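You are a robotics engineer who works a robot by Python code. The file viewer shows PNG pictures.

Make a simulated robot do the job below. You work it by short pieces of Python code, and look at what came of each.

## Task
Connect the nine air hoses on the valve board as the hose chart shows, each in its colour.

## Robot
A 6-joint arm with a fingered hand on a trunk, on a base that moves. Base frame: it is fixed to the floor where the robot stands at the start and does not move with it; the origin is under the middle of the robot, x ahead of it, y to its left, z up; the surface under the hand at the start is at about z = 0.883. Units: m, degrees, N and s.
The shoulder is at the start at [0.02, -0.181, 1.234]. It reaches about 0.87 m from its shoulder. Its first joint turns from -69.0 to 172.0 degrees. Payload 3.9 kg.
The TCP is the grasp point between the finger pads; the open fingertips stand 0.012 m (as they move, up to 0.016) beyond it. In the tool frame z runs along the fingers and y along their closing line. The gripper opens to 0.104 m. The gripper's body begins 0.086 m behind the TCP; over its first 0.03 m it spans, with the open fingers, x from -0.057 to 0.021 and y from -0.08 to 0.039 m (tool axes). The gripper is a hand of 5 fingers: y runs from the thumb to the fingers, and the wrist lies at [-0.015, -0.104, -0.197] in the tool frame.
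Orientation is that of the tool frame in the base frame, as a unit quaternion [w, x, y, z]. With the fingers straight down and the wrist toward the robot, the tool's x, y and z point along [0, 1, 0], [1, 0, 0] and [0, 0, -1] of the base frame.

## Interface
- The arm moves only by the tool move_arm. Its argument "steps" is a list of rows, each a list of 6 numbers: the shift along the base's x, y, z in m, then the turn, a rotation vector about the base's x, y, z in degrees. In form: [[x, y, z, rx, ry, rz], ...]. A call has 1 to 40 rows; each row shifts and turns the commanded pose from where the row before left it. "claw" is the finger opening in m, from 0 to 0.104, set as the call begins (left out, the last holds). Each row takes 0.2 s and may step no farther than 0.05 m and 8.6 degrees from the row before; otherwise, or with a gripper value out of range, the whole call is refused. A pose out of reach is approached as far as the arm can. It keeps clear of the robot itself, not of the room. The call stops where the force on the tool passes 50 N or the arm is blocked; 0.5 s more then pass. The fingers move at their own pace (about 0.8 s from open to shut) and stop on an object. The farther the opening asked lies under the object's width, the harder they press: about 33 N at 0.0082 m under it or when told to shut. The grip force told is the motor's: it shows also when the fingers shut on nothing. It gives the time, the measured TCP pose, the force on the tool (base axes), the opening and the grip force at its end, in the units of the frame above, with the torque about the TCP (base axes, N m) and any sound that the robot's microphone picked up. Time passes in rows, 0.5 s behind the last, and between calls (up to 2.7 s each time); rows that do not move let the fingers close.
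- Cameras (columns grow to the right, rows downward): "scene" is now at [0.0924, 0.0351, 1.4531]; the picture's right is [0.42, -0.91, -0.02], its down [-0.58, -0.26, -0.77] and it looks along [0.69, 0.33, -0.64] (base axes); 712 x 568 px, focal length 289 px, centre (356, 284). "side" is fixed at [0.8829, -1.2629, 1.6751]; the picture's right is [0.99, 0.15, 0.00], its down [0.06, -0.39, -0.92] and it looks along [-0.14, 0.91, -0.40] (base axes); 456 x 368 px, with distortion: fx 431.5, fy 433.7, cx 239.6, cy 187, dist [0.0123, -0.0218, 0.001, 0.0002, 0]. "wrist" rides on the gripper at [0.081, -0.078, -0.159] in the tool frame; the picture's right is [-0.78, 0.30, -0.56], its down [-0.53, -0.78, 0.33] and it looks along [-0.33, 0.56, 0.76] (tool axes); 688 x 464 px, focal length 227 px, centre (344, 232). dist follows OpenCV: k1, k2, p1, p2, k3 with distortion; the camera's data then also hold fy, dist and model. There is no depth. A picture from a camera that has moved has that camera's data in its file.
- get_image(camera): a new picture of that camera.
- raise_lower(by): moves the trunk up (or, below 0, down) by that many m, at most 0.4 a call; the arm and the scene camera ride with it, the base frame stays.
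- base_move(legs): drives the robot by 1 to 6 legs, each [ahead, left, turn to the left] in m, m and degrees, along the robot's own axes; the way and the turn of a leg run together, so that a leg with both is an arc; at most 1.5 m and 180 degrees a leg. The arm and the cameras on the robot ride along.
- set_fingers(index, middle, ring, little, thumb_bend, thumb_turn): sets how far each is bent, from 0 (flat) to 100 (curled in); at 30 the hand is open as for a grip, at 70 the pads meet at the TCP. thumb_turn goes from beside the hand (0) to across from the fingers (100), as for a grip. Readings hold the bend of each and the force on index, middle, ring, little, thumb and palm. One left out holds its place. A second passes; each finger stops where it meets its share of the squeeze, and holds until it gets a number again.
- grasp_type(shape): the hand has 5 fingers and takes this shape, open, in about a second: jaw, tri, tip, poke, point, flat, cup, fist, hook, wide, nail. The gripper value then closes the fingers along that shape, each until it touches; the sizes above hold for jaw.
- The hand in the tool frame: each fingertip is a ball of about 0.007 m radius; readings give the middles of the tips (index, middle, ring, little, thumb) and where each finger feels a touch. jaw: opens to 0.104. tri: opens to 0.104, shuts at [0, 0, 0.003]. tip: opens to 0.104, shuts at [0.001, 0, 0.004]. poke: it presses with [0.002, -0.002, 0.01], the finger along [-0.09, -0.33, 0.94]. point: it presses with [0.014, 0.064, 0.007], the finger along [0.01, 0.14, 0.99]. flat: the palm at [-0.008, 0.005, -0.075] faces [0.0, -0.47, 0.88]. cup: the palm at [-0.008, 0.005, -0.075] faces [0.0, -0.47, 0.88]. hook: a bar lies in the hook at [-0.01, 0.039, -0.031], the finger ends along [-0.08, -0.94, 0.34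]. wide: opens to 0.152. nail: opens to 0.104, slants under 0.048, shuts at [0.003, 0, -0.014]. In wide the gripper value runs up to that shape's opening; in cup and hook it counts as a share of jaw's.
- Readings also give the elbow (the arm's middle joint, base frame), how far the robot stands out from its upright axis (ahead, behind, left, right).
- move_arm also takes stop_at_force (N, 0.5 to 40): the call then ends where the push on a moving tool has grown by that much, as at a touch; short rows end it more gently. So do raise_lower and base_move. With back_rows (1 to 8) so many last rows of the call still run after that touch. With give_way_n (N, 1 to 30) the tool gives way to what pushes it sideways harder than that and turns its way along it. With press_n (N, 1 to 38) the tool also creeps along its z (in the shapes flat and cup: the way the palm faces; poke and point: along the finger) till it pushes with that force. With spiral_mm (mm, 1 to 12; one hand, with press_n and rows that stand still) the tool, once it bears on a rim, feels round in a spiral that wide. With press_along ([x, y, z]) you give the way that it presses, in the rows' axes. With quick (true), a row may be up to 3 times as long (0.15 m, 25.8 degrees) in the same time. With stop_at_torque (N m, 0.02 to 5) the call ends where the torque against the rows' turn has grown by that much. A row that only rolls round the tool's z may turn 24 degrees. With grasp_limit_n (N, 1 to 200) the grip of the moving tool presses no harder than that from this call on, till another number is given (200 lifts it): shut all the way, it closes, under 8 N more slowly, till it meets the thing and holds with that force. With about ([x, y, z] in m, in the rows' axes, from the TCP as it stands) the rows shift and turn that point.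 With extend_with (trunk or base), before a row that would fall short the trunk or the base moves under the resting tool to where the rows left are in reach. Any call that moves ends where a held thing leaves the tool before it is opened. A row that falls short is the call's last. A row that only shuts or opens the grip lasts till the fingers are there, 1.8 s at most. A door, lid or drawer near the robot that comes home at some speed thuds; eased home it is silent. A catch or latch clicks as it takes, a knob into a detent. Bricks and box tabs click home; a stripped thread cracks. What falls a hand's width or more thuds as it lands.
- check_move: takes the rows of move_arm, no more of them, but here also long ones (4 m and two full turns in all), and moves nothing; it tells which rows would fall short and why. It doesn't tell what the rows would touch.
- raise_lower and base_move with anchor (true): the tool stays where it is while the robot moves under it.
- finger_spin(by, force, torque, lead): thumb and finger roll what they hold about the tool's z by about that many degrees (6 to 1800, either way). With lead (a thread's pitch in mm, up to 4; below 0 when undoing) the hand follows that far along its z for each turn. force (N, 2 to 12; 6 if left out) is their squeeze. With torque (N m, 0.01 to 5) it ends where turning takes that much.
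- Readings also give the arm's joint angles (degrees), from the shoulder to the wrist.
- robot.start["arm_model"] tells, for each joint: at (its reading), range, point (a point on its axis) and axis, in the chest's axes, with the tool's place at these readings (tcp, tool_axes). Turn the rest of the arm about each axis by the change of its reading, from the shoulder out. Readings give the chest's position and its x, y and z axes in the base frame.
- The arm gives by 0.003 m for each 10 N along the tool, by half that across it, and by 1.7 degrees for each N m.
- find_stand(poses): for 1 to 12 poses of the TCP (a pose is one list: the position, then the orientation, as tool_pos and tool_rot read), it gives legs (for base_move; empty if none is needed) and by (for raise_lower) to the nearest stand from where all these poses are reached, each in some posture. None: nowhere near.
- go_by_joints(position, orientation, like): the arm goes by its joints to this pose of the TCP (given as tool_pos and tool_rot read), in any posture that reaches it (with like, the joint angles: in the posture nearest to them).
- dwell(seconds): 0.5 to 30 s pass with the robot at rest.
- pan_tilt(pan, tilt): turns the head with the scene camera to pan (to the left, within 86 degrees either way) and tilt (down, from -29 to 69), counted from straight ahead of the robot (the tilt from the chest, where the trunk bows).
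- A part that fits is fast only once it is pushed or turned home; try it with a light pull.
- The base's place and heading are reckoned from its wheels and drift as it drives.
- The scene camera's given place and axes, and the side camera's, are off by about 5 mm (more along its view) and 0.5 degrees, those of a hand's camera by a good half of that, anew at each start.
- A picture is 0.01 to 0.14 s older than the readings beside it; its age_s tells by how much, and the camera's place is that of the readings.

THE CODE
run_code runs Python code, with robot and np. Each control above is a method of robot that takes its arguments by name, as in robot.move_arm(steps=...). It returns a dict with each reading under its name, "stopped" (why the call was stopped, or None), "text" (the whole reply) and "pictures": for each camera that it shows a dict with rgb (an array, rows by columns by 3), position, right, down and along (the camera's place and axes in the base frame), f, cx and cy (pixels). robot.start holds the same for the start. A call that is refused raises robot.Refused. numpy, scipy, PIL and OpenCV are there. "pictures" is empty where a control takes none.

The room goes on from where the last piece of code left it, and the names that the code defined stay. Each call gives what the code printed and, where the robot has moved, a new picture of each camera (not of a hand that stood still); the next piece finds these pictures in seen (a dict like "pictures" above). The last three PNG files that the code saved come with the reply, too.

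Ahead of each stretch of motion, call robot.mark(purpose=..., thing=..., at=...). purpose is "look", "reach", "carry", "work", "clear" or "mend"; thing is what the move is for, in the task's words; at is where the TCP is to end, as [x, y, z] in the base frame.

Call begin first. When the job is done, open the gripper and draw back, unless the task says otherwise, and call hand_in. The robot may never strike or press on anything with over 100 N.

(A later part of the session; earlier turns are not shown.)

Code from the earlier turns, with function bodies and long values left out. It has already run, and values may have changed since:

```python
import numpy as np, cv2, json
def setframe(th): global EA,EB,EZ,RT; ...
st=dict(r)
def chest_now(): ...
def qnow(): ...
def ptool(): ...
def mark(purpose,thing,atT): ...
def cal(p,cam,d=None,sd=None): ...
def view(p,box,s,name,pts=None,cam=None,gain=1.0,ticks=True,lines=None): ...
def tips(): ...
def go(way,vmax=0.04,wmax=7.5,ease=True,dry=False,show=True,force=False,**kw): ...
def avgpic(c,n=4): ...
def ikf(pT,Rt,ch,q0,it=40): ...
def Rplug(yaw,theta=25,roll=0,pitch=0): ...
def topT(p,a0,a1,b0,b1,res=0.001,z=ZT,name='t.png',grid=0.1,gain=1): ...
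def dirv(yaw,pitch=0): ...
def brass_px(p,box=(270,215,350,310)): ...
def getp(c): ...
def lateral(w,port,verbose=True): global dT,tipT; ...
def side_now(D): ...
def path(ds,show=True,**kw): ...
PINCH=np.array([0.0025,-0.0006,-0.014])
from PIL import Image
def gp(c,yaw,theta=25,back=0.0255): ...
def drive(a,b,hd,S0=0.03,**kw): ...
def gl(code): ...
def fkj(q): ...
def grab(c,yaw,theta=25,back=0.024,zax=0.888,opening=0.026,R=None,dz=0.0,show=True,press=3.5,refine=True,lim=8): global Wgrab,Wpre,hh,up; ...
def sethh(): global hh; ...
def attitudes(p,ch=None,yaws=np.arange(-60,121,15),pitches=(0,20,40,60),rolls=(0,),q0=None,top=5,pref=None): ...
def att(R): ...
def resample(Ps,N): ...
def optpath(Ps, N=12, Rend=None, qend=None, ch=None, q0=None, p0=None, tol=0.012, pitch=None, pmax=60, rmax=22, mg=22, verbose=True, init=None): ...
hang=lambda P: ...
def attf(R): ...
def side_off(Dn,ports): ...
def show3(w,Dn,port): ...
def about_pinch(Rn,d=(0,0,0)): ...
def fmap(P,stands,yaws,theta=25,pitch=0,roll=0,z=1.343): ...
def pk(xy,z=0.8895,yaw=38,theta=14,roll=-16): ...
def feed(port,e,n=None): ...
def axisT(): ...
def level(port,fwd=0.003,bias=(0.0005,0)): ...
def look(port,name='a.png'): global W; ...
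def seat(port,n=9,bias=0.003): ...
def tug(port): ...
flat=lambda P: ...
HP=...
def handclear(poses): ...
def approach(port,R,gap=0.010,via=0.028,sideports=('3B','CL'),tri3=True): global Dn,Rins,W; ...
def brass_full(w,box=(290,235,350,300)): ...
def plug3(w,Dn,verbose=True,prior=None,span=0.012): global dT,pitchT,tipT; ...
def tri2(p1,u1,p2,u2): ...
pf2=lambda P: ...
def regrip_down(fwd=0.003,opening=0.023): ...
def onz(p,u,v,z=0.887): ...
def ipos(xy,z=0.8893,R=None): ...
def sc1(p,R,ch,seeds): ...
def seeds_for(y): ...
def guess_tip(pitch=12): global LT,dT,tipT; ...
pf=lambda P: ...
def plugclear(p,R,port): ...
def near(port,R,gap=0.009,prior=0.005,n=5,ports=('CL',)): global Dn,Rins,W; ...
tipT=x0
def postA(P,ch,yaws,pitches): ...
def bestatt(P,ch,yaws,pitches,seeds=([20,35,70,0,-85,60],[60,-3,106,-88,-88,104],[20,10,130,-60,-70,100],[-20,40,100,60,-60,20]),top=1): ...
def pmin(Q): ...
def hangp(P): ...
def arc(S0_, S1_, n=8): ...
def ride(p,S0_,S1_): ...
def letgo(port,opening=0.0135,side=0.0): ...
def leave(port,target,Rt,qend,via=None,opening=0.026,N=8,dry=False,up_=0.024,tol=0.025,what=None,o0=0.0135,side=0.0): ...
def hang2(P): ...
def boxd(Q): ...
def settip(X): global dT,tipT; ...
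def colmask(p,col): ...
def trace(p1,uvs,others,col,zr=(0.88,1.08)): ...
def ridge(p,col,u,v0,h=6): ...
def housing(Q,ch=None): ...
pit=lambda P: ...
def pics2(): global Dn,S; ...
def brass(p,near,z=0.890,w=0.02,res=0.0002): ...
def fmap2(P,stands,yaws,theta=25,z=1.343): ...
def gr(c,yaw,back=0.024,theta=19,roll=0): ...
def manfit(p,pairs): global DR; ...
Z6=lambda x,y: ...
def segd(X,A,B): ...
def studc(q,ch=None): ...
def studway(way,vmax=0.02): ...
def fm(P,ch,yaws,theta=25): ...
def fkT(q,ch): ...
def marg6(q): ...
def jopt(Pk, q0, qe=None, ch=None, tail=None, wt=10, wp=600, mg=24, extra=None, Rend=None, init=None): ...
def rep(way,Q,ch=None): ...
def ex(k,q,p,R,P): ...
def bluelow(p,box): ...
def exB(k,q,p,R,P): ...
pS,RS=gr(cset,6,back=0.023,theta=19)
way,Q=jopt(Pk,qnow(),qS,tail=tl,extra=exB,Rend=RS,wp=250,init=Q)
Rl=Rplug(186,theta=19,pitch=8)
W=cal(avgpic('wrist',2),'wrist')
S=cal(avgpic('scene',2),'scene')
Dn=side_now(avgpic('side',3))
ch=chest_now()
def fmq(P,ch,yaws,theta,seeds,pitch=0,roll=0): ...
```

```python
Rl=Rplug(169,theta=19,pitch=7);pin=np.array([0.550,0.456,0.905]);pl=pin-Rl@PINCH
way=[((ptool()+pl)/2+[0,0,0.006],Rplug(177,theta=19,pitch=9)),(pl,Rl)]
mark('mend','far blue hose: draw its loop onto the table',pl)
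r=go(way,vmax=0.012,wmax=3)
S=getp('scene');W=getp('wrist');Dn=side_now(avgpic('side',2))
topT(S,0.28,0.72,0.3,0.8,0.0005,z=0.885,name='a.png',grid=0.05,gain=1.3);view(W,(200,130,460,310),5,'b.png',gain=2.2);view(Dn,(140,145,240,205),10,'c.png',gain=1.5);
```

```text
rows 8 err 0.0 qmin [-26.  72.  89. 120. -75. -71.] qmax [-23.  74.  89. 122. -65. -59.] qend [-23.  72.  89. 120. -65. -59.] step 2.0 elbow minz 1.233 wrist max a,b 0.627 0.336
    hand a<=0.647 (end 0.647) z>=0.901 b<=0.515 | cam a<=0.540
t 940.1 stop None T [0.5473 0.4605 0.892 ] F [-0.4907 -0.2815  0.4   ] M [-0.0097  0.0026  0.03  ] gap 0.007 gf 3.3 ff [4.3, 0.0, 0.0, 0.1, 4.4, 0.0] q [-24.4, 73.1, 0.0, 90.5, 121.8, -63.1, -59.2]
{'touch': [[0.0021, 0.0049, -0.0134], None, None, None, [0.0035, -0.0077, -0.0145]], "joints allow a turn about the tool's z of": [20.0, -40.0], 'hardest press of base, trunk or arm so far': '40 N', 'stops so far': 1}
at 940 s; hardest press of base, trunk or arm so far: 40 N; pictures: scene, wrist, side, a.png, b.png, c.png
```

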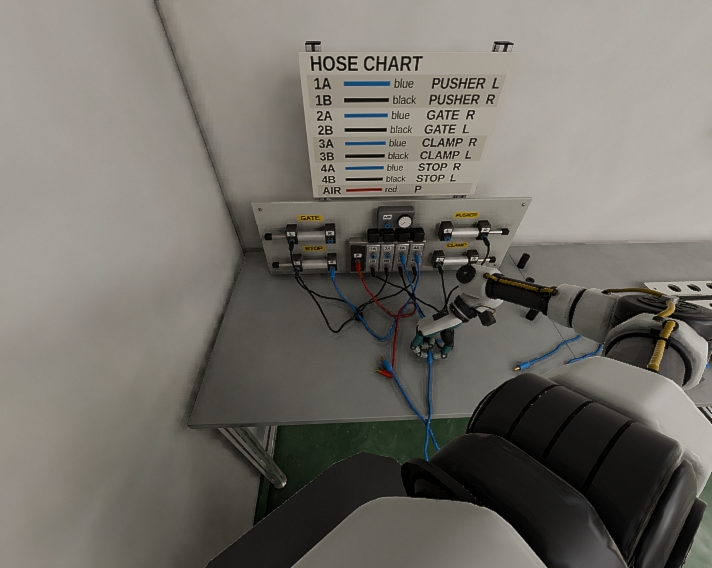

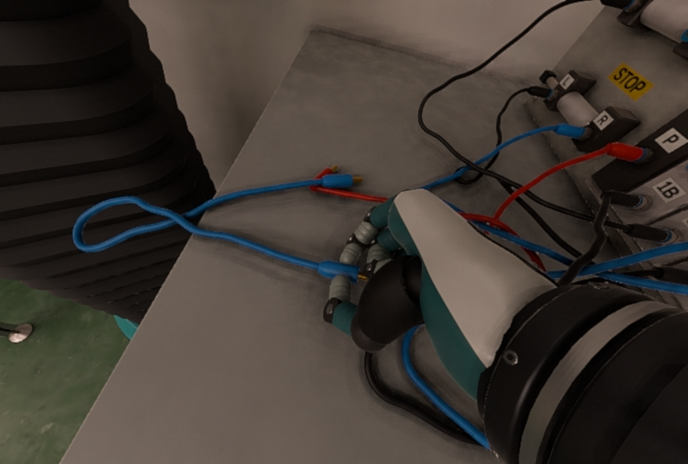

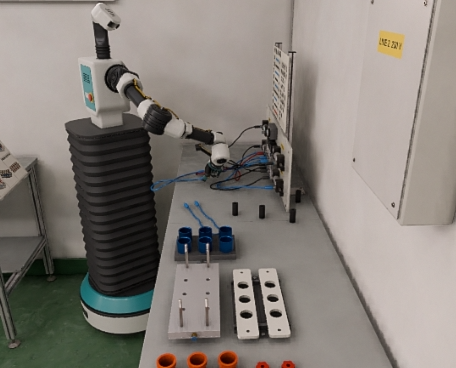

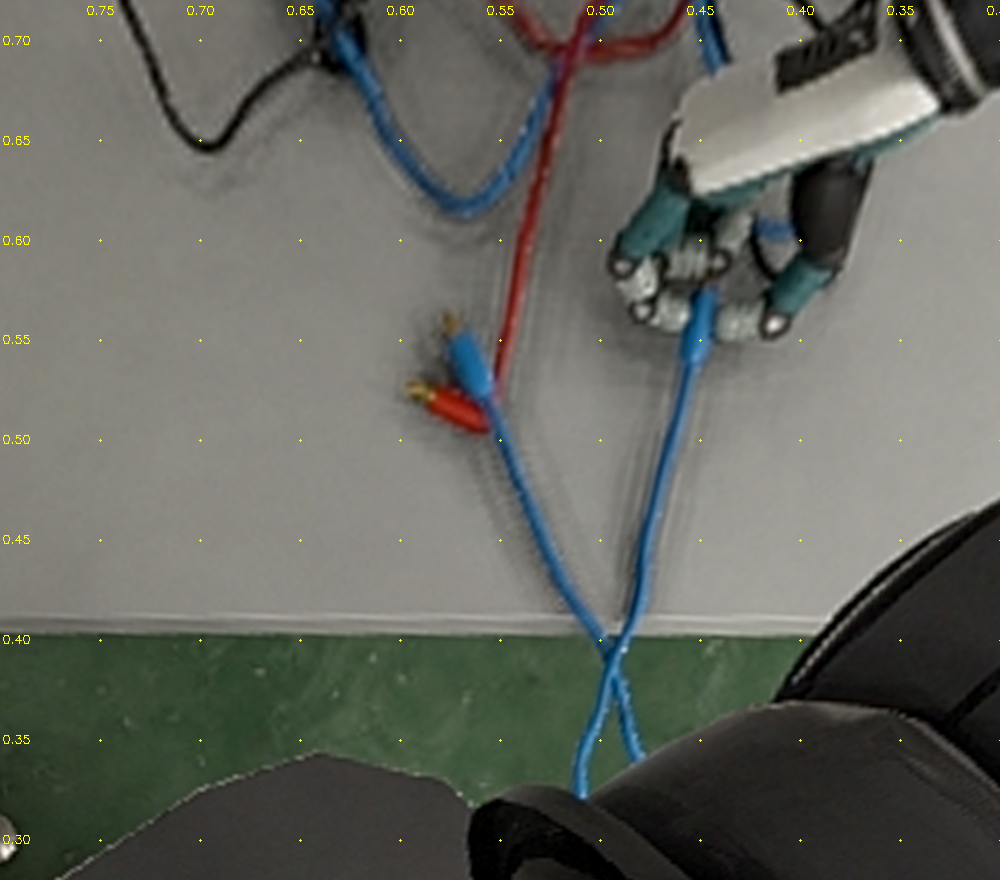

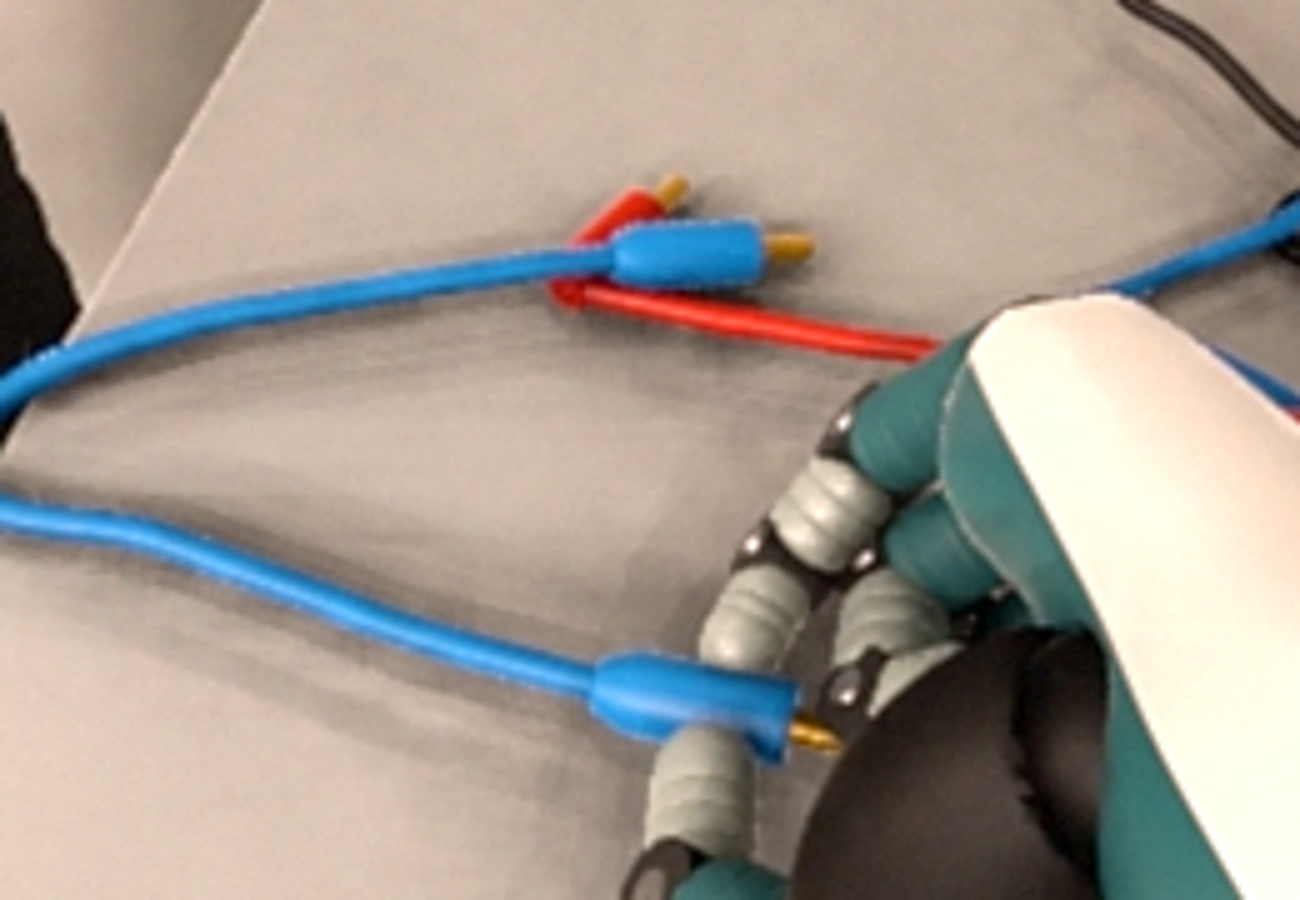

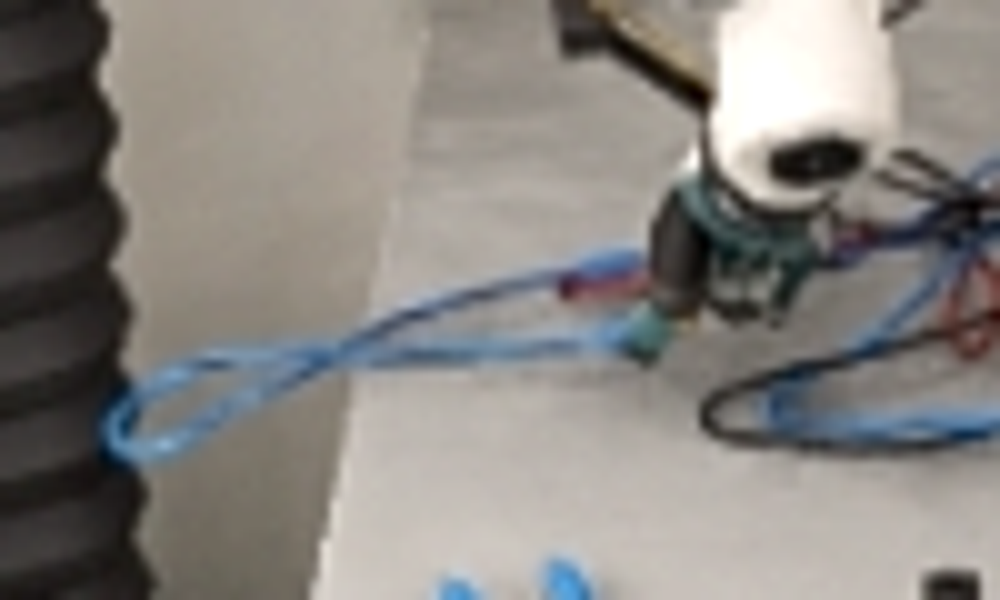

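```python
Rd=Rplug(169,theta=19,pitch=2);pd=np.array([0.550,0.456,0.8885])-Rd@PINCH
ch=chest_now()
pU=pd+[0,0,0.03];RU=Rplug(169,theta=19,pitch=8);qU,e,_=ikf(pU,RU,ch,qnow());print(qU,e)
pF,RF=gp((0.574,0.452),-8,back=0.027);qF,e,_=ikf(pF+[0,0,0.03],RF,ch,[-16,12,109,-32,-104,139]);print(qF,e)
def exT(k,q,p,R,P):
    H_=p+HP@R.T;Cm=p+R@np.array([0.087,-0.084,-0.168]);Hh=2*P[4]-P[5]
    return np.r_[exB(k,q,p,R,P),max(0.925-H_[:,2].min(),0)*1500*(0<k<6),max(H_[:,0].max()-0.66,0)*800,max(Cm[0]-0.68,0)*600,max(0.97-Cm[2],0)*600]
Pk=np.array([pU+(pF+[0,0,0.03]-pU)*s+np.array([0,0.02,0.035])*np.sin(np.pi*s)**0.5*(s<1) for s in np.linspace(0,1,8)[1:]])
_st=st;way,Q=jopt(Pk,qU,qF,extra=exT,Rend=RF,wp=120)
way=[fkT(q,ch)[:2] for q in Q];rep(way,Q)
```

```text
[-23.9092  74.3897  89.7185 123.6878 -64.7618 -58.9673] 2.2692523682369373e-05
[ -16.7279   14.7729  114.636   -29.4553 -107.3194  135.5799] 5.670947443705287e-05
[0.545 0.476 0.918] axis yaw,pitch [169.   4.] z [-0.51 -0.14 -0.85] [-15.  68.  99. 101. -76. -34.] m 20 body 0.292 stud 0.56 hand a 0.651
[0.549 0.476 0.932] axis yaw,pitch [162.  -4.] z [-0.5  -0.34 -0.8 ] [-13.  65. 109.  79. -85.  -9.] m 23 body 0.254 stud 0.56 hand a 0.657
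[0.552 0.476 0.935] axis yaw,pitch [146. -18.] z [-0.48 -0.38 -0.79] [-15.  61. 118.  58. -90.  17.] m 25 body 0.227 stud 0.56 hand a 0.658
[0.56  0.474 0.927] axis yaw,pitch [117. -32.] z [-0.41 -0.27 -0.87] [-20.  55. 123.  36. -92.  44.] m 21 body 0.228 stud 0.55 hand a 0.646
[0.572 0.474 0.921] axis yaw,pitch [ 76. -32.] z [-0.21 -0.07 -0.98] [-23.  45. 125.  12. -93.  72.] m 19 body 0.214 stud 0.56 hand a 0.64
[0.574 0.469 0.915] axis yaw,pitch [ 35. -16.] z [ 0.13  0.09 -0.99] [-23.  30. 123. -10. -95. 103.] m 20 body 0.169 stud 0.61 hand a 0.608
[0.55  0.454 0.901] axis yaw,pitch [-8.  0.] z [ 0.43 -0.06 -0.9 ] [ -17.   14.  114.  -30. -106.  136.] m 9 body 0.097 stud 0.68 hand a 0.558
at 940 s; hardest press of base, trunk or arm so far: 40 N; pictures: none, as the robot has not moved
```

```python
wayT=way;QT=Q
mark('carry','far blue hose: set its plug down for a forward pinch',pd)
r=go([(pd+[0,0,0.003],Rd)],vmax=0.008,show=False);print(r['stopped'],tips()[[0,4]].round(4),(np.array(r['wrist_force'])@RT).round(1))
r=path([[0,0,-0.0015]]*4,stop_at_force=2.0,show=False);print(bool(r['stopped']),tips()[[0,4]].round(4),(np.array(r['wrist_force'])@RT).round(1))
W0=getp('wrist')
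mark('clear','far blue hose: plug on the table',pU)
r=path([[0,0,0.0005],[0,0,0.0005],[0,0,0]],claw=0.02,show=False);print(r['stopped'],r['finger_gap'],r['finger forces'])
W=getp('wrist');S=getp('scene')
Image.fromarray(np.hstack([view(w,(200,150,400,320),3.5,None,gain=2.2) for w in (W0,W)])).save('a.png')
```

```text
None [[0.5516 0.4656 0.8918]
 [0.5473 0.4416 0.8936]] [-0.   0.2 -0.2]
True [[0.5501 0.4647 0.8882]
 [0.5482 0.4429 0.8887]] [-0.7  0.1  2. ]
None 0.0188 [0.0, 0.0, 0.1, 0.0, 0.0, 0.0]
at 945 s; hardest press of base, trunk or arm so far: 40 N; pictures: scene, wrist, side, a.png
```

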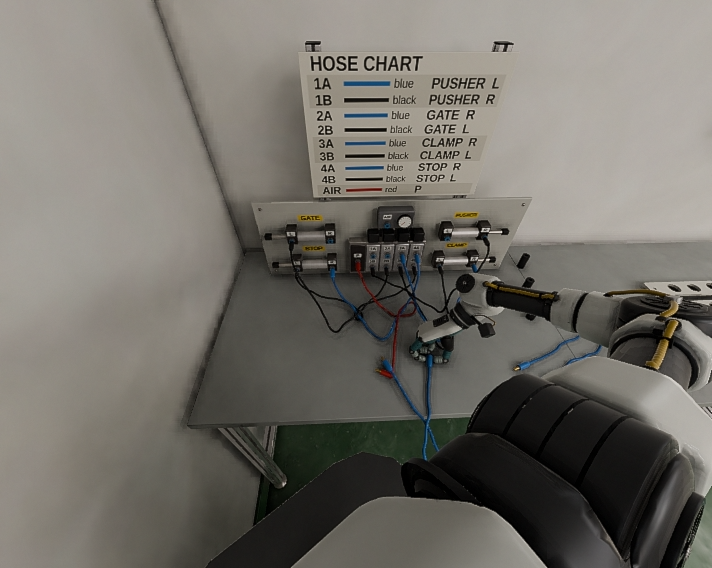

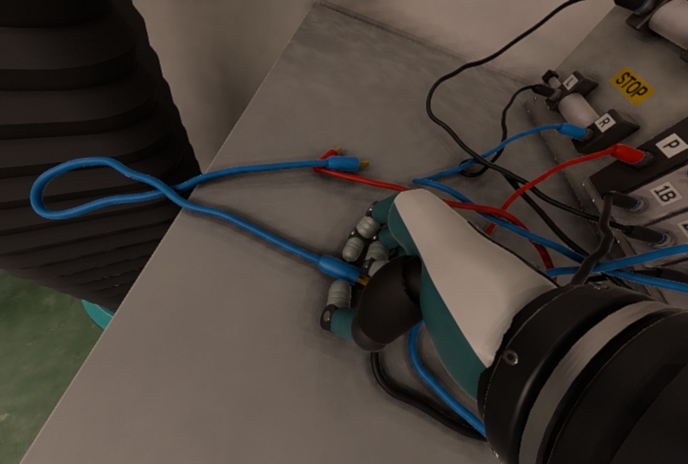

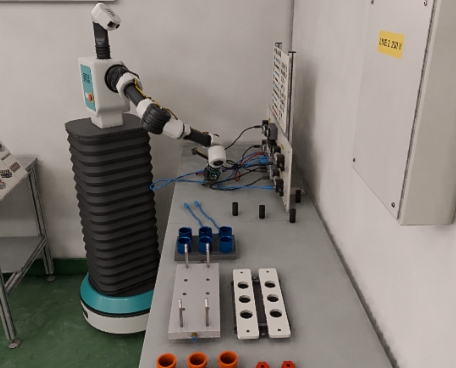

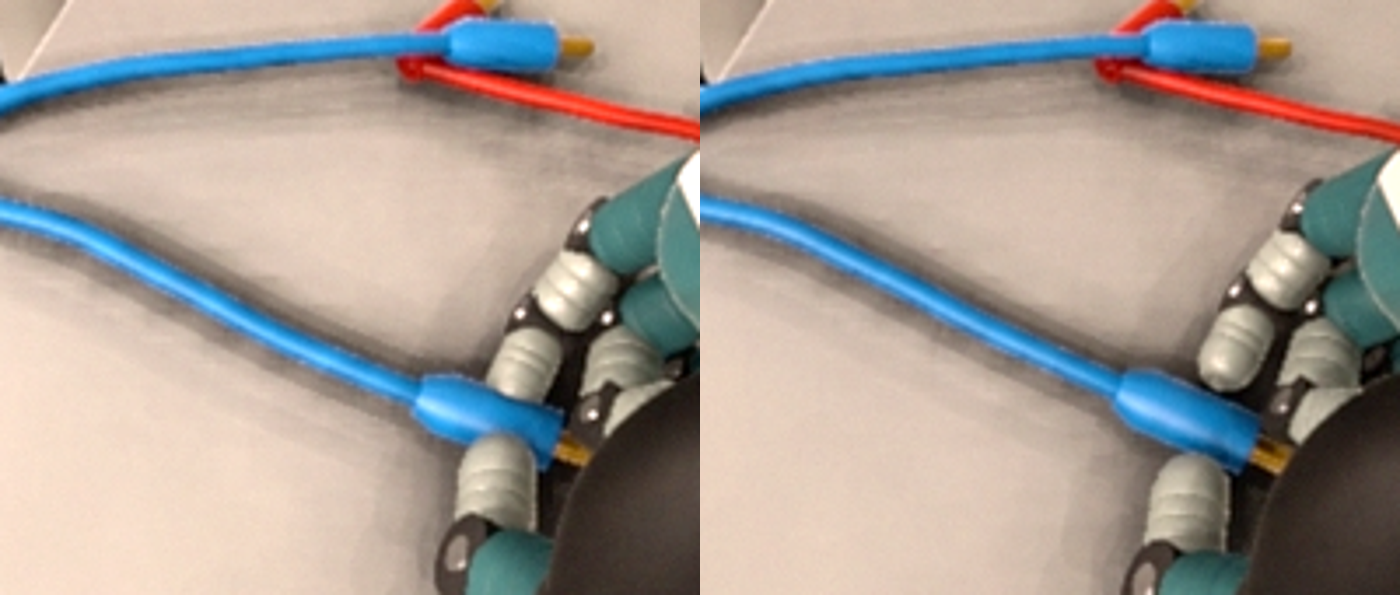

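```python
pF,RF=gp((0.574,0.452),-9,back=0.027)
way=[(ptool()+[0,0,0.022],Rplug(169,theta=19,pitch=5),0.008)]+wayT[:-1]+[(pF+[0,0,0.028],RF)]
if go(way,dry=True,vmax=0.03,wmax=8.2):
    mark('reach','far blue hose: plug for 2A',pF)
    r=go(way,vmax=0.03,wmax=8.2,claw=0.026)
    W=getp('wrist');topT(W,0.50,0.62,0.395,0.515,0.00015,z=0.887,name='a.png',grid=0.01,gain=2);print(brass(W,(0.572,0.452),z=0.887))
```

```text
rows 31 err 0.0 qmin [ -27.   14.   91.  -30. -108.  -61.] qmax [-14.  75. 125. 123. -58. 136.] qend [ -16.   14.  114.  -30. -108.  136.] step 14.0 elbow minz 1.024 wrist max a,b 0.638 0.573
    hand a<=0.659 (end 0.559) z>=0.887 b<=0.550 | cam a<=0.590
rows 31 err 0.0 qmin [ -27.   14.   91.  -30. -108.  -61.] qmax [-14.  75. 125. 123. -58. 136.] qend [ -16.   14.  114.  -30. -108.  136.] step 14.0 elbow minz 1.024 wrist max a,b 0.638 0.573
    hand a<=0.659 (end 0.559) z>=0.887 b<=0.550 | cam a<=0.590
t 952.7 stop None T [0.5518 0.4584 0.903 ] F [-0.3419 -0.1146 -1.    ] M [0.0008 0.0412 0.01  ] gap 0.0258 gf 0.1 ff [0.0, 0.0, 0.0, 0.0, 0.1, 0.1] q [-16.4, 14.4, 0.0, 114.5, -29.6, -107.6, 136.2]
{"joints allow a turn about the tool's z of": [10.0, -120.0], 'hardest press of base, trunk or arm so far': '40 N', 'stops so far': 1}
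(array([0.5665, 0.4511]), np.float64(164.23011210576152), array([0.0067, 0.0134]))
at 953 s; hardest press of base, trunk or arm so far: 40 N; pictures: scene, wrist, side, a.png
```

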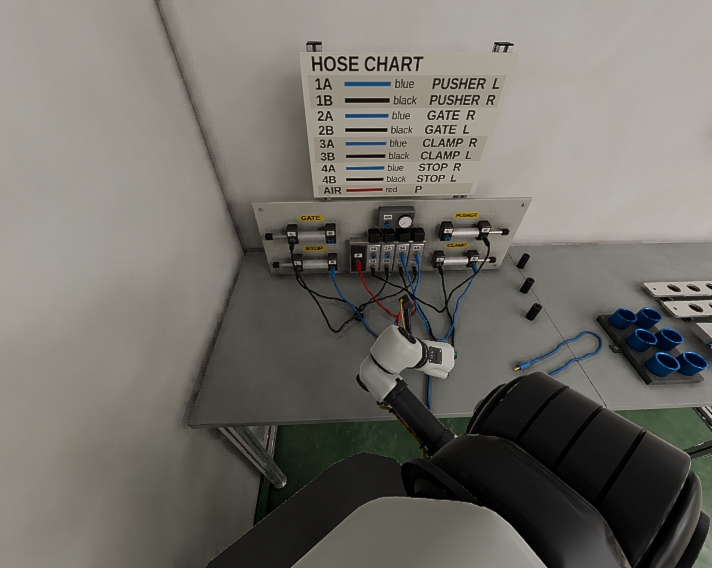

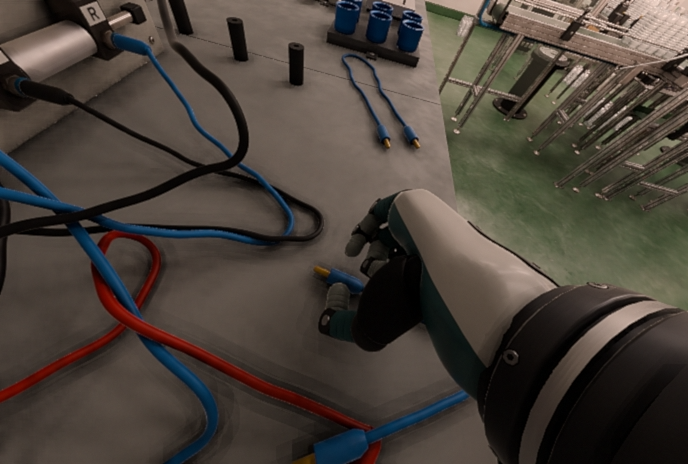

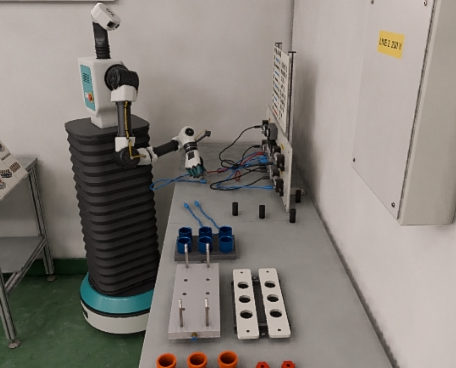

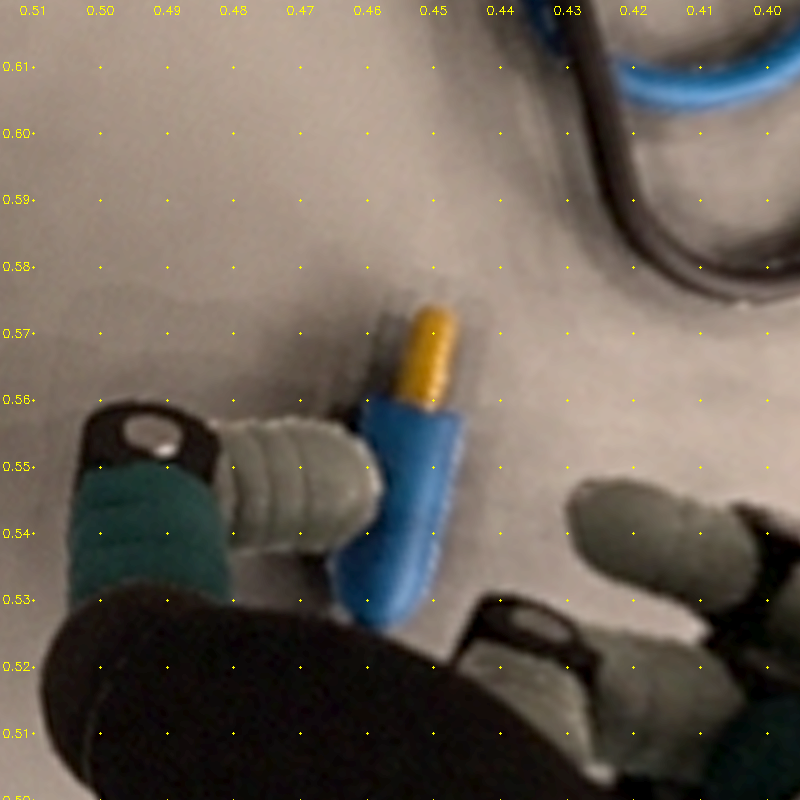

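```python
c=np.array([0.5665,0.4511])
mark('reach','far blue hose: plug for 2A',gp(c,-11,back=0.027)[0])
r=grab(c,-11,back=0.027,zax=0.887)
Wgrab=getp('wrist');print(st['touch'],brass_px(Wgrab,(285,235,350,300)));view(Wgrab,(270,220,380,320),7,'b.png',gain=2.2);
```

```text
refined [0.5675 0.4509] -12.5 [0.0067 0.0131] shift [ 0.001  -0.0002]
t 954.6 stop None T [0.5434 0.4574 0.8733] F [0.9814 0.563  1.3   ] M [0.0026 0.0097 0.03  ] gap 0.0258 gf 0.1 ff [0.8, 0.1, 0.1, 0.0, 0.7, 0.1] q [-16.7, 11.6, 0.0, 109.3, -31.9, -104.1, 139.8]
{'touch': [[-0.0011, 0.015, -0.0091], None, None, None, [-0.0025, -0.0228, -0.0074]], "joints allow a turn about the tool's z of": [20.0, -140.0], 'hardest press of base, trunk or arm so far': '40 N', 'stops so far': 1}
t 956.2 stop None T [0.544  0.4574 0.8725] F [ 0.9048 -0.8668  4.1   ] M [ 0.0219  0.0044 -0.01  ] gap 0.0084 gf 8.1 ff [9.7, 0.0, 0.1, 0.1, 7.5, 0.0] q [-16.8, 11.7, 0.0, 109.3, -31.7, -104.1, 139.9]
{'mean force': [-0.01, 0.01, 3.12], 'touch': [[0.0019, 0.0073, -0.0121], None, None, None, [0.0028, -0.0085, -0.0154]], "joints allow a turn about the tool's z of": [20.0, -140.0], 'hardest press of base, trunk or arm so far': '40 N', 'stops so far': 1}
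tips [[0.5395 0.4479 0.887 ]
 [0.5419 0.4704 0.8879]] [[0.5392, 0.451, 0.8843], None, None, None, [0.5417, 0.4666, 0.8876]]
hh 0.0138 (array([312.7, 259.8]), np.float64(18.8), array([ 7.5, 16.6]))
[[0.0019, 0.0073, -0.0121], None, None, None, [0.0028, -0.0085, -0.0154]] (array([312.7, 259.8]), np.float64(18.2), array([ 7.4, 16.6]))
at 956 s; hardest press of base, trunk or arm so far: 40 N; pictures: scene, wrist, side, a.png, b.png
```

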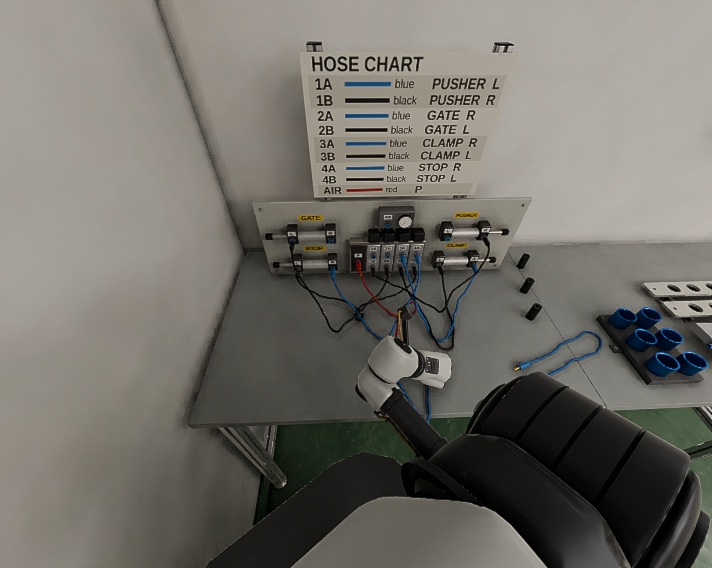

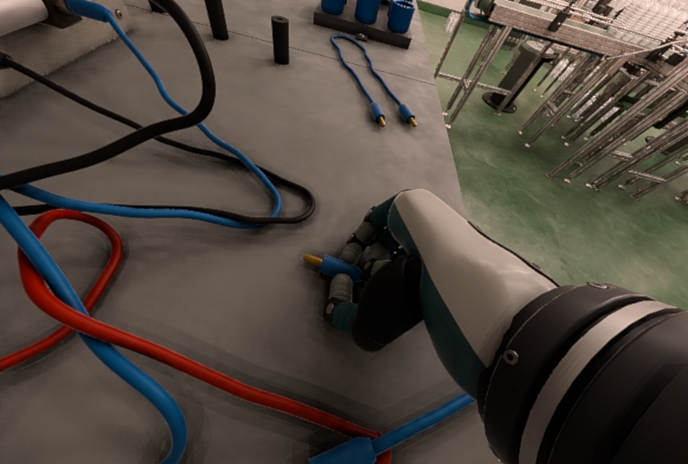

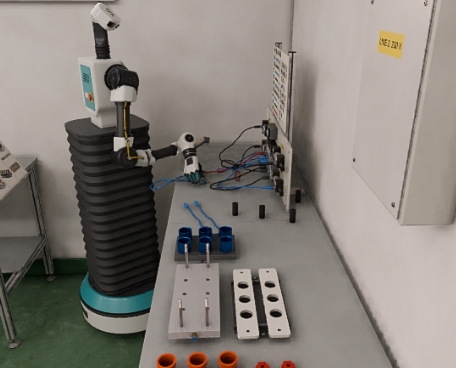

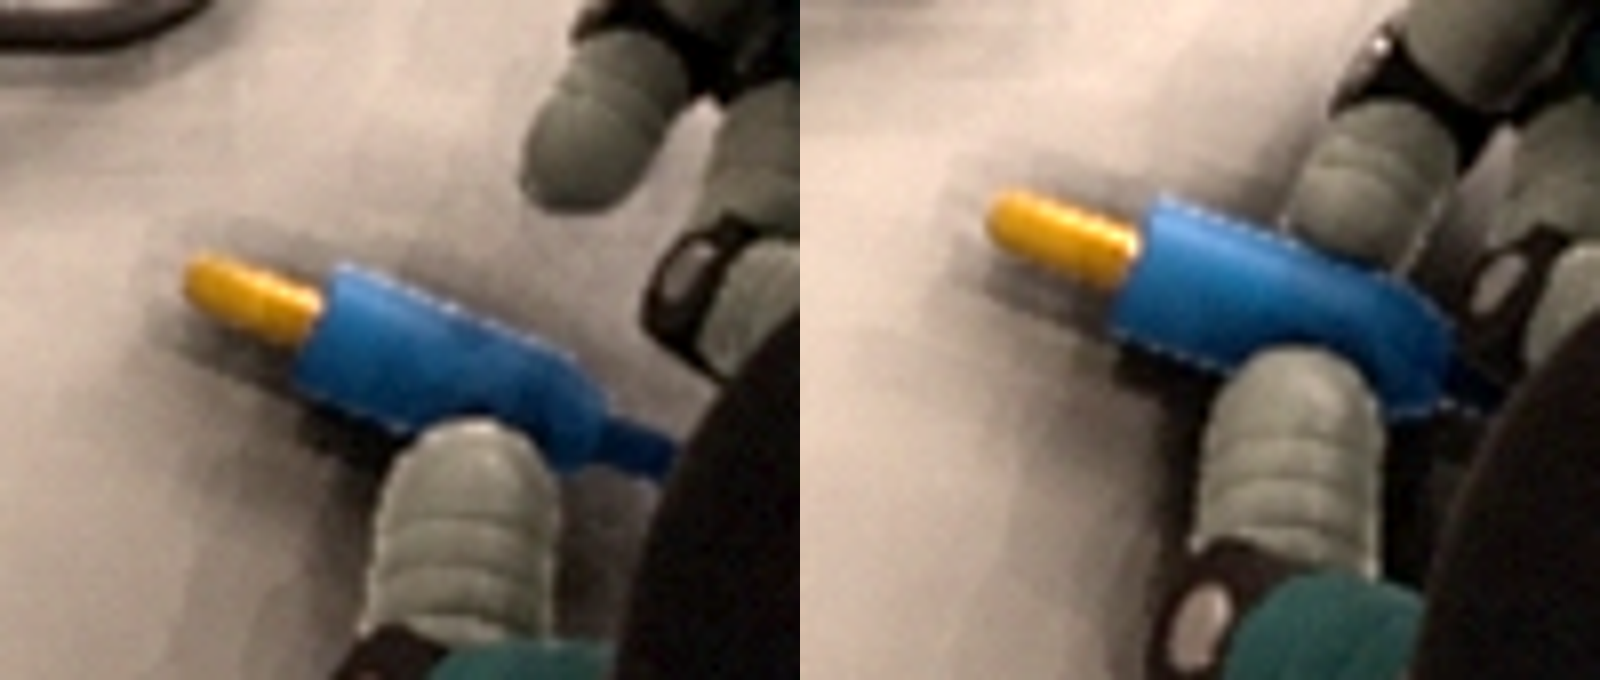

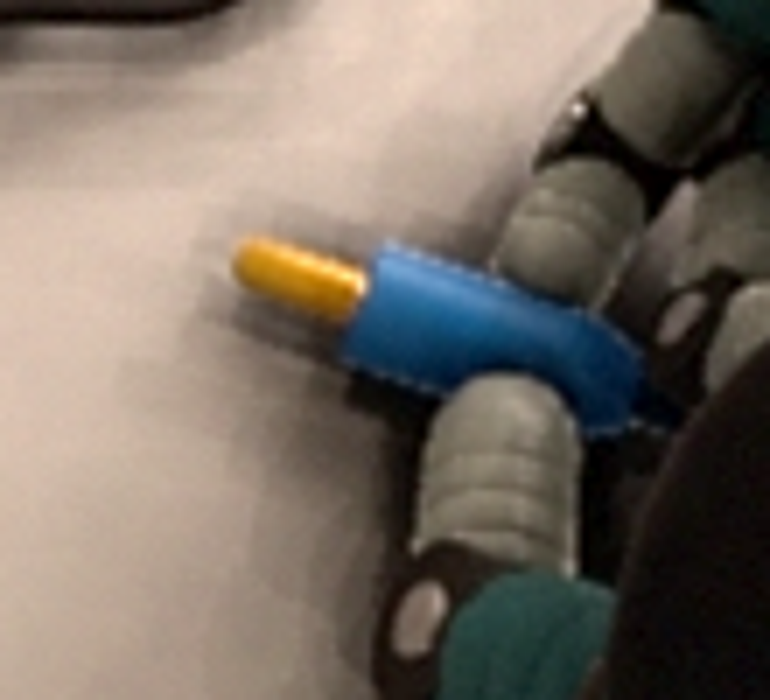

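```python
sethh();lateral(Wgrab,'2A');tip0=tipT.copy();d0=dT.copy()
ch=chest_now();p0=ptool()
def exH(k,q,p,R,P):
    H_=p+HP@R.T;Cm=p+R@np.array([0.087,-0.084,-0.168])
    return np.r_[exB(k,q,p,R,P),max(H_[:,0].max()-0.80,0)*800,max(Cm[0]-0.80,0)*600,max(H_[:,1].max()-0.97,0)*800,max(Cm[1]-0.97,0)*800]
for end in ((0.62,0.50,1.46),(0.60,0.62,1.46)):
    end=np.array(end)
    Pk=np.array([p0+[0.004,0,0.035]]+[p0+(end-p0)*[s**0.5,s**1.5,s] for s in np.linspace(0,1,8)[1:]])
    tl=[(dirv(-5,3),1)]+[(dirv(min(10+12*k,60),min(10+14*k,75)),0.5) for k in range(7)]
    way,Q=jopt(Pk,qnow(),[70,20,115,0,-60,90],tail=tl,extra=exH,wp=250);rep(way,Q);print()
```

```text
tip-port mm [-268.7  -81.  -102.7] yaw,pitch [-8.9 -0. ] tipT [ 0.034  -0.0037  0.0013] [ 7.4 16.6]
[0.552 0.458 0.903] axis yaw,pitch [-1. 10.] z [ 0.57 -0.1  -0.82] [-22.   9. 112. -45. -93. 137.] m 22 body 0.069 stud 0.7 hand a 0.557
[0.573 0.46  0.956] axis yaw,pitch [ 8. 18.] z [ 0.7  -0.14 -0.7 ] [-23.  10. 114. -57. -87. 135.] m 28 body 0.071 stud 0.7 hand a 0.576
[0.587 0.464 1.038] axis yaw,pitch [15. 28.] z [ 0.84 -0.21 -0.51] [-23.  12. 117. -70. -85. 135.] m 27 body 0.075 stud 0.69 hand a 0.586
[0.596 0.469 1.123] axis yaw,pitch [22. 39.] z [ 0.93 -0.27 -0.27] [-19.  15. 120. -80. -86. 136.] m 24 body 0.079 stud 0.68 hand a 0.594
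[0.603 0.476 1.207] axis yaw,pitch [29. 51.] z [ 0.95 -0.31 -0.01] [-13.  20. 120. -88. -89. 138.] m 24 body 0.097 stud 0.66 hand a 0.602
[0.609 0.484 1.292] axis yaw,pitch [42. 62.] z [ 0.92 -0.32  0.23] [ -3.  25. 120. -92. -89. 139.] m 24 body 0.119 stud 0.65 hand a 0.616
[0.615 0.492 1.376] axis yaw,pitch [66. 69.] z [ 0.85 -0.3   0.43] [  8.  30. 119. -93. -87. 140.] m 25 body 0.149 stud 0.65 hand a 0.626
[0.62 0.5  1.46] axis yaw,pitch [93. 67.] z [ 0.77 -0.26  0.58] [ 19.  34. 116. -94. -81. 141.] m 28 body 0.186 stud 0.65 hand a 0.635

[0.552 0.458 0.904] axis yaw,pitch [-1. 10.] z [ 0.57 -0.12 -0.81] [-22.   9. 112. -47. -93. 137.] m 22 body 0.065 stud 0.71 hand a 0.556
[0.566 0.467 0.955] axis yaw,pitch [ 9. 19.] z [ 0.71 -0.15 -0.68] [-24.   7. 113. -61. -85. 136.] m 30 body 0.057 stud 0.71 hand a 0.568
[0.577 0.482 1.038] axis yaw,pitch [18. 29.] z [ 0.86 -0.19 -0.48] [-24.   7. 117. -76. -81. 136.] m 27 body 0.052 stud 0.72 hand a 0.575
[0.583 0.503 1.123] axis yaw,pitch [28. 39.] z [ 0.95 -0.21 -0.23] [-20.   8. 120. -89. -79. 137.] m 24 body 0.046 stud 0.72 hand a 0.579
[0.588 0.528 1.207] axis yaw,pitch [38. 50.] z [ 0.97 -0.22  0.03] [-13.   8. 120. -99. -77. 139.] m 24 body 0.045 stud 0.72 hand a 0.585
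[0.592 0.556 1.292] axis yaw,pitch [52. 61.] z [ 0.94 -0.23  0.26] [  -1.    7.  120. -107.  -75.  141.] m 24 body 0.047 stud 0.74 hand a 0.595
[0.596 0.587 1.376] axis yaw,pitch [72. 67.] z [ 0.87 -0.23  0.44] [  13.    5.  117. -114.  -70.  142.] m 27 body 0.045 stud 0.78 hand a 0.605
[0.6  0.62 1.46] axis yaw,pitch [95. 68.] z [ 0.79 -0.22  0.57] [  27.    2.  112. -120.  -65.  143.] m 25 body 0.055 stud 0.82 hand a 0.612
at 956 s; hardest press of base, trunk or arm so far: 40 N; pictures: none, as the robot has not moved
```

```python
end=np.array((0.62,0.49,1.46))
Pk=np.array([p0+[0.004,0,0.035]]+[p0+(end-p0)*[s**0.5,s**1.5,s] for s in np.linspace(0,1,8)[1:]])
wayH,QH=jopt(Pk,qnow(),[19,34,116,-94,-81,141],tail=tl,extra=exH,wp=250)
wayH[0]=(wayH[0][0],wayH[0][1],0.012)
mark('carry','far blue hose: draw its free plug off the red one',wayH[-1][0])
r=go(wayH[:6],vmax=0.03);print(st['touch'])
S=getp('scene');W=getp('wrist');Dn=side_now(avgpic('side',1))
Image.fromarray(np.hstack([view(S,(270,120,510,450),2.7,None,gain=1.4),view(Dn,(130,45,300,210),5.4,None,gain=1.3)])).save('a.png');print(brass_px(W,(285,235,350,300)))
```

```text
rows 18 err 0.0 qmin [ -23.    9.  109.  -91. -103.  135.] qmax [ -3.  26. 120. -33. -86. 139.] qend [ -3.  26. 120. -91. -91. 139.] step 6.0 elbow minz 1.022 wrist max a,b 0.471 0.621
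    hand a<=0.616 (end 0.616) z>=0.886 b<=0.565 | cam a<=0.577
t 960.3 stop None T [0.6094 0.4748 1.2944] F [ 0.0442 -0.2192  0.5   ] M [ 0.0133 -0.0658  0.01  ] gap 0.0075 gf 3.9 ff [4.3, 0.0, 0.1, 0.0, 4.4, 0.0] q [-3.2, 26.2, 0.0, 121.3, -90.3, -91.4, 137.7]
{'touch': [[0.0043, 0.0054, -0.0141], None, None, None, [0.0029, -0.0085, -0.0151]], "joints allow a turn about the tool's z of": [80.0, -60.0], 'hardest press of base, trunk or arm so far': '40 N', 'stops so far': 1}
[[0.0043, 0.0054, -0.0141], None, None, None, [0.0029, -0.0085, -0.0151]]
(array([312.3, 258.5]), np.float64(22.9), array([ 5.1, 17.1]))
at 962 s; hardest press of base, trunk or arm so far: 40 N; pictures: scene, wrist, side, a.png
```

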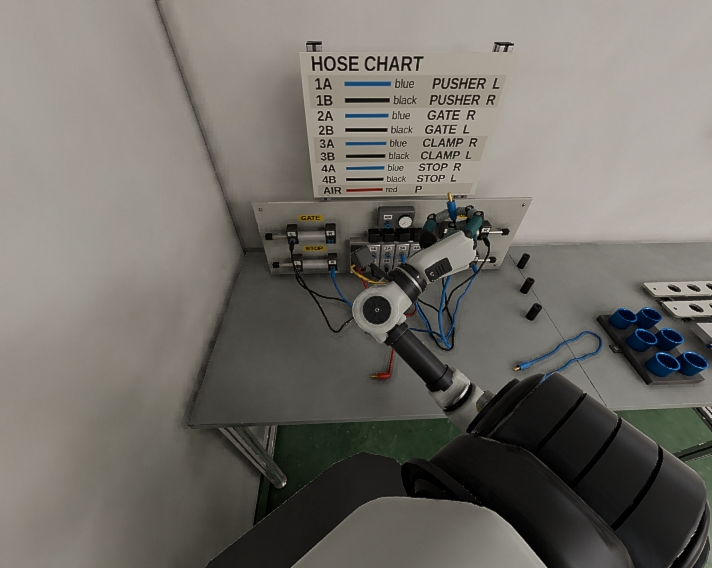

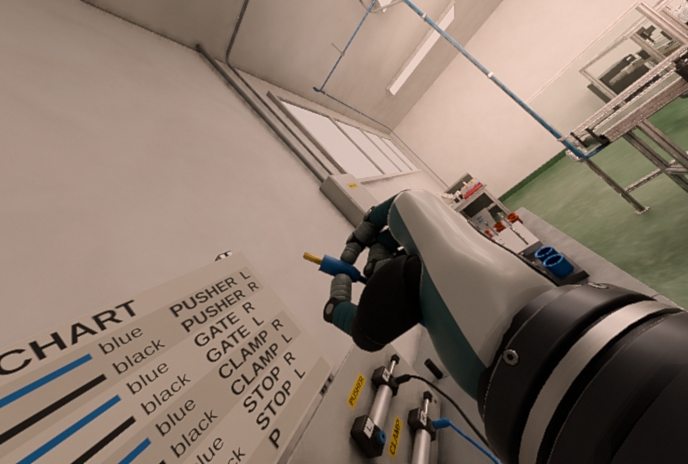

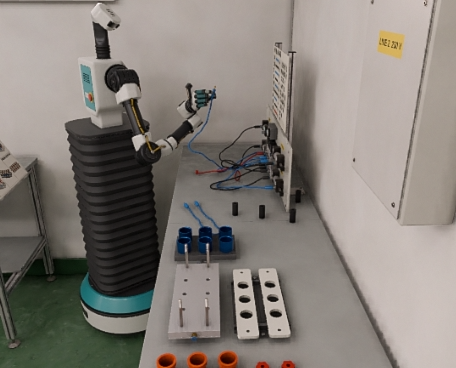

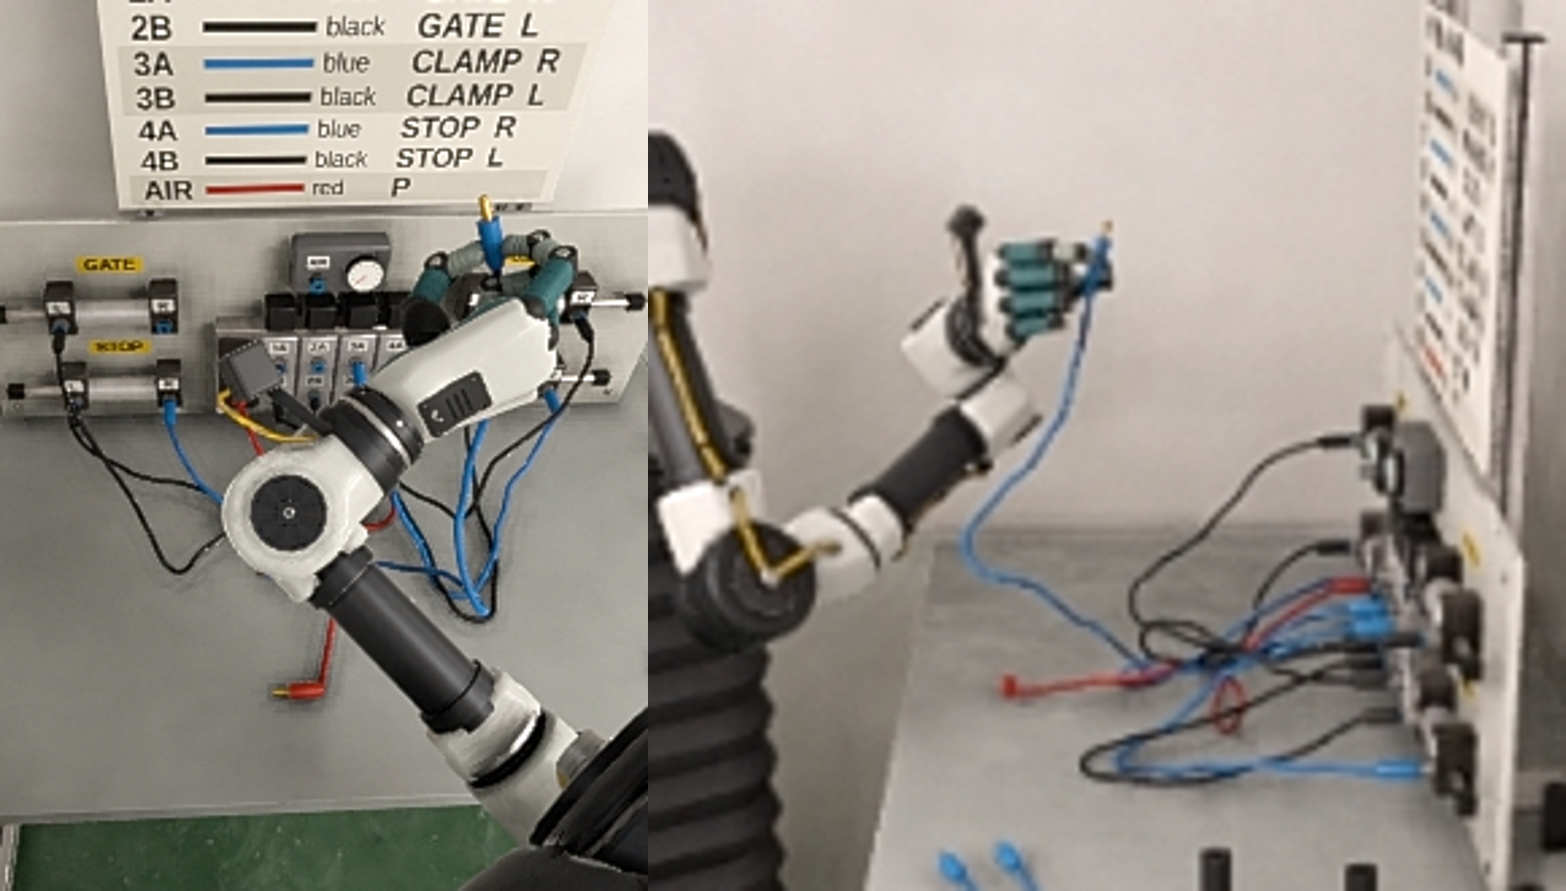

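```python
r=go(wayH[6:],vmax=0.025);print(st['touch'])
S=getp('scene');W=getp('wrist');Dn=side_now(avgpic('side',1))
Image.fromarray(np.hstack([view(S,(270,20,510,400),2.4,None,gain=1.4),view(Dn,(130,20,300,210),4.8,None,gain=1.3)])).save('a.png');print(brass_px(W,(285,235,350,300)))
```

```text
rows 9 err 0.0 qmin [ -2.  27. 117. -92. -91. 138.] qmax [ 19.  36. 121. -90. -83. 140.] qend [ 19.  36. 117. -92. -83. 140.] step 3.0 elbow minz 1.044 wrist max a,b 0.528 0.624
    hand a<=0.635 (end 0.635) z>=1.207 b<=0.573 | cam a<=0.516
t 969.3 stop None T [0.6182 0.4916 1.4588] F [-0.3761 -0.6233 -0.3   ] M [0.0026 0.0097 0.    ] gap 0.0075 gf 4.1 ff [4.5, 0.0, 0.1, 0.0, 4.5, 0.0] q [18.2, 35.3, 0.0, 117.5, -93.1, -83.1, 139.8]
{'touch': [[0.0032, 0.0049, -0.0128], None, None, None, [0.003, -0.0083, -0.0152]], "joints allow a turn about the tool's z of": [90.0, -50.0], 'hardest press of base, trunk or arm so far': '40 N', 'stops so far': 1}
[[0.0032, 0.0049, -0.0128], None, None, None, [0.003, -0.0083, -0.0152]]
(array([312.2, 261.7]), np.float64(17.9), array([ 5. , 14.4]))
at 971 s; hardest press of base, trunk or arm so far: 40 N; pictures: scene, wrist, side, a.png
```

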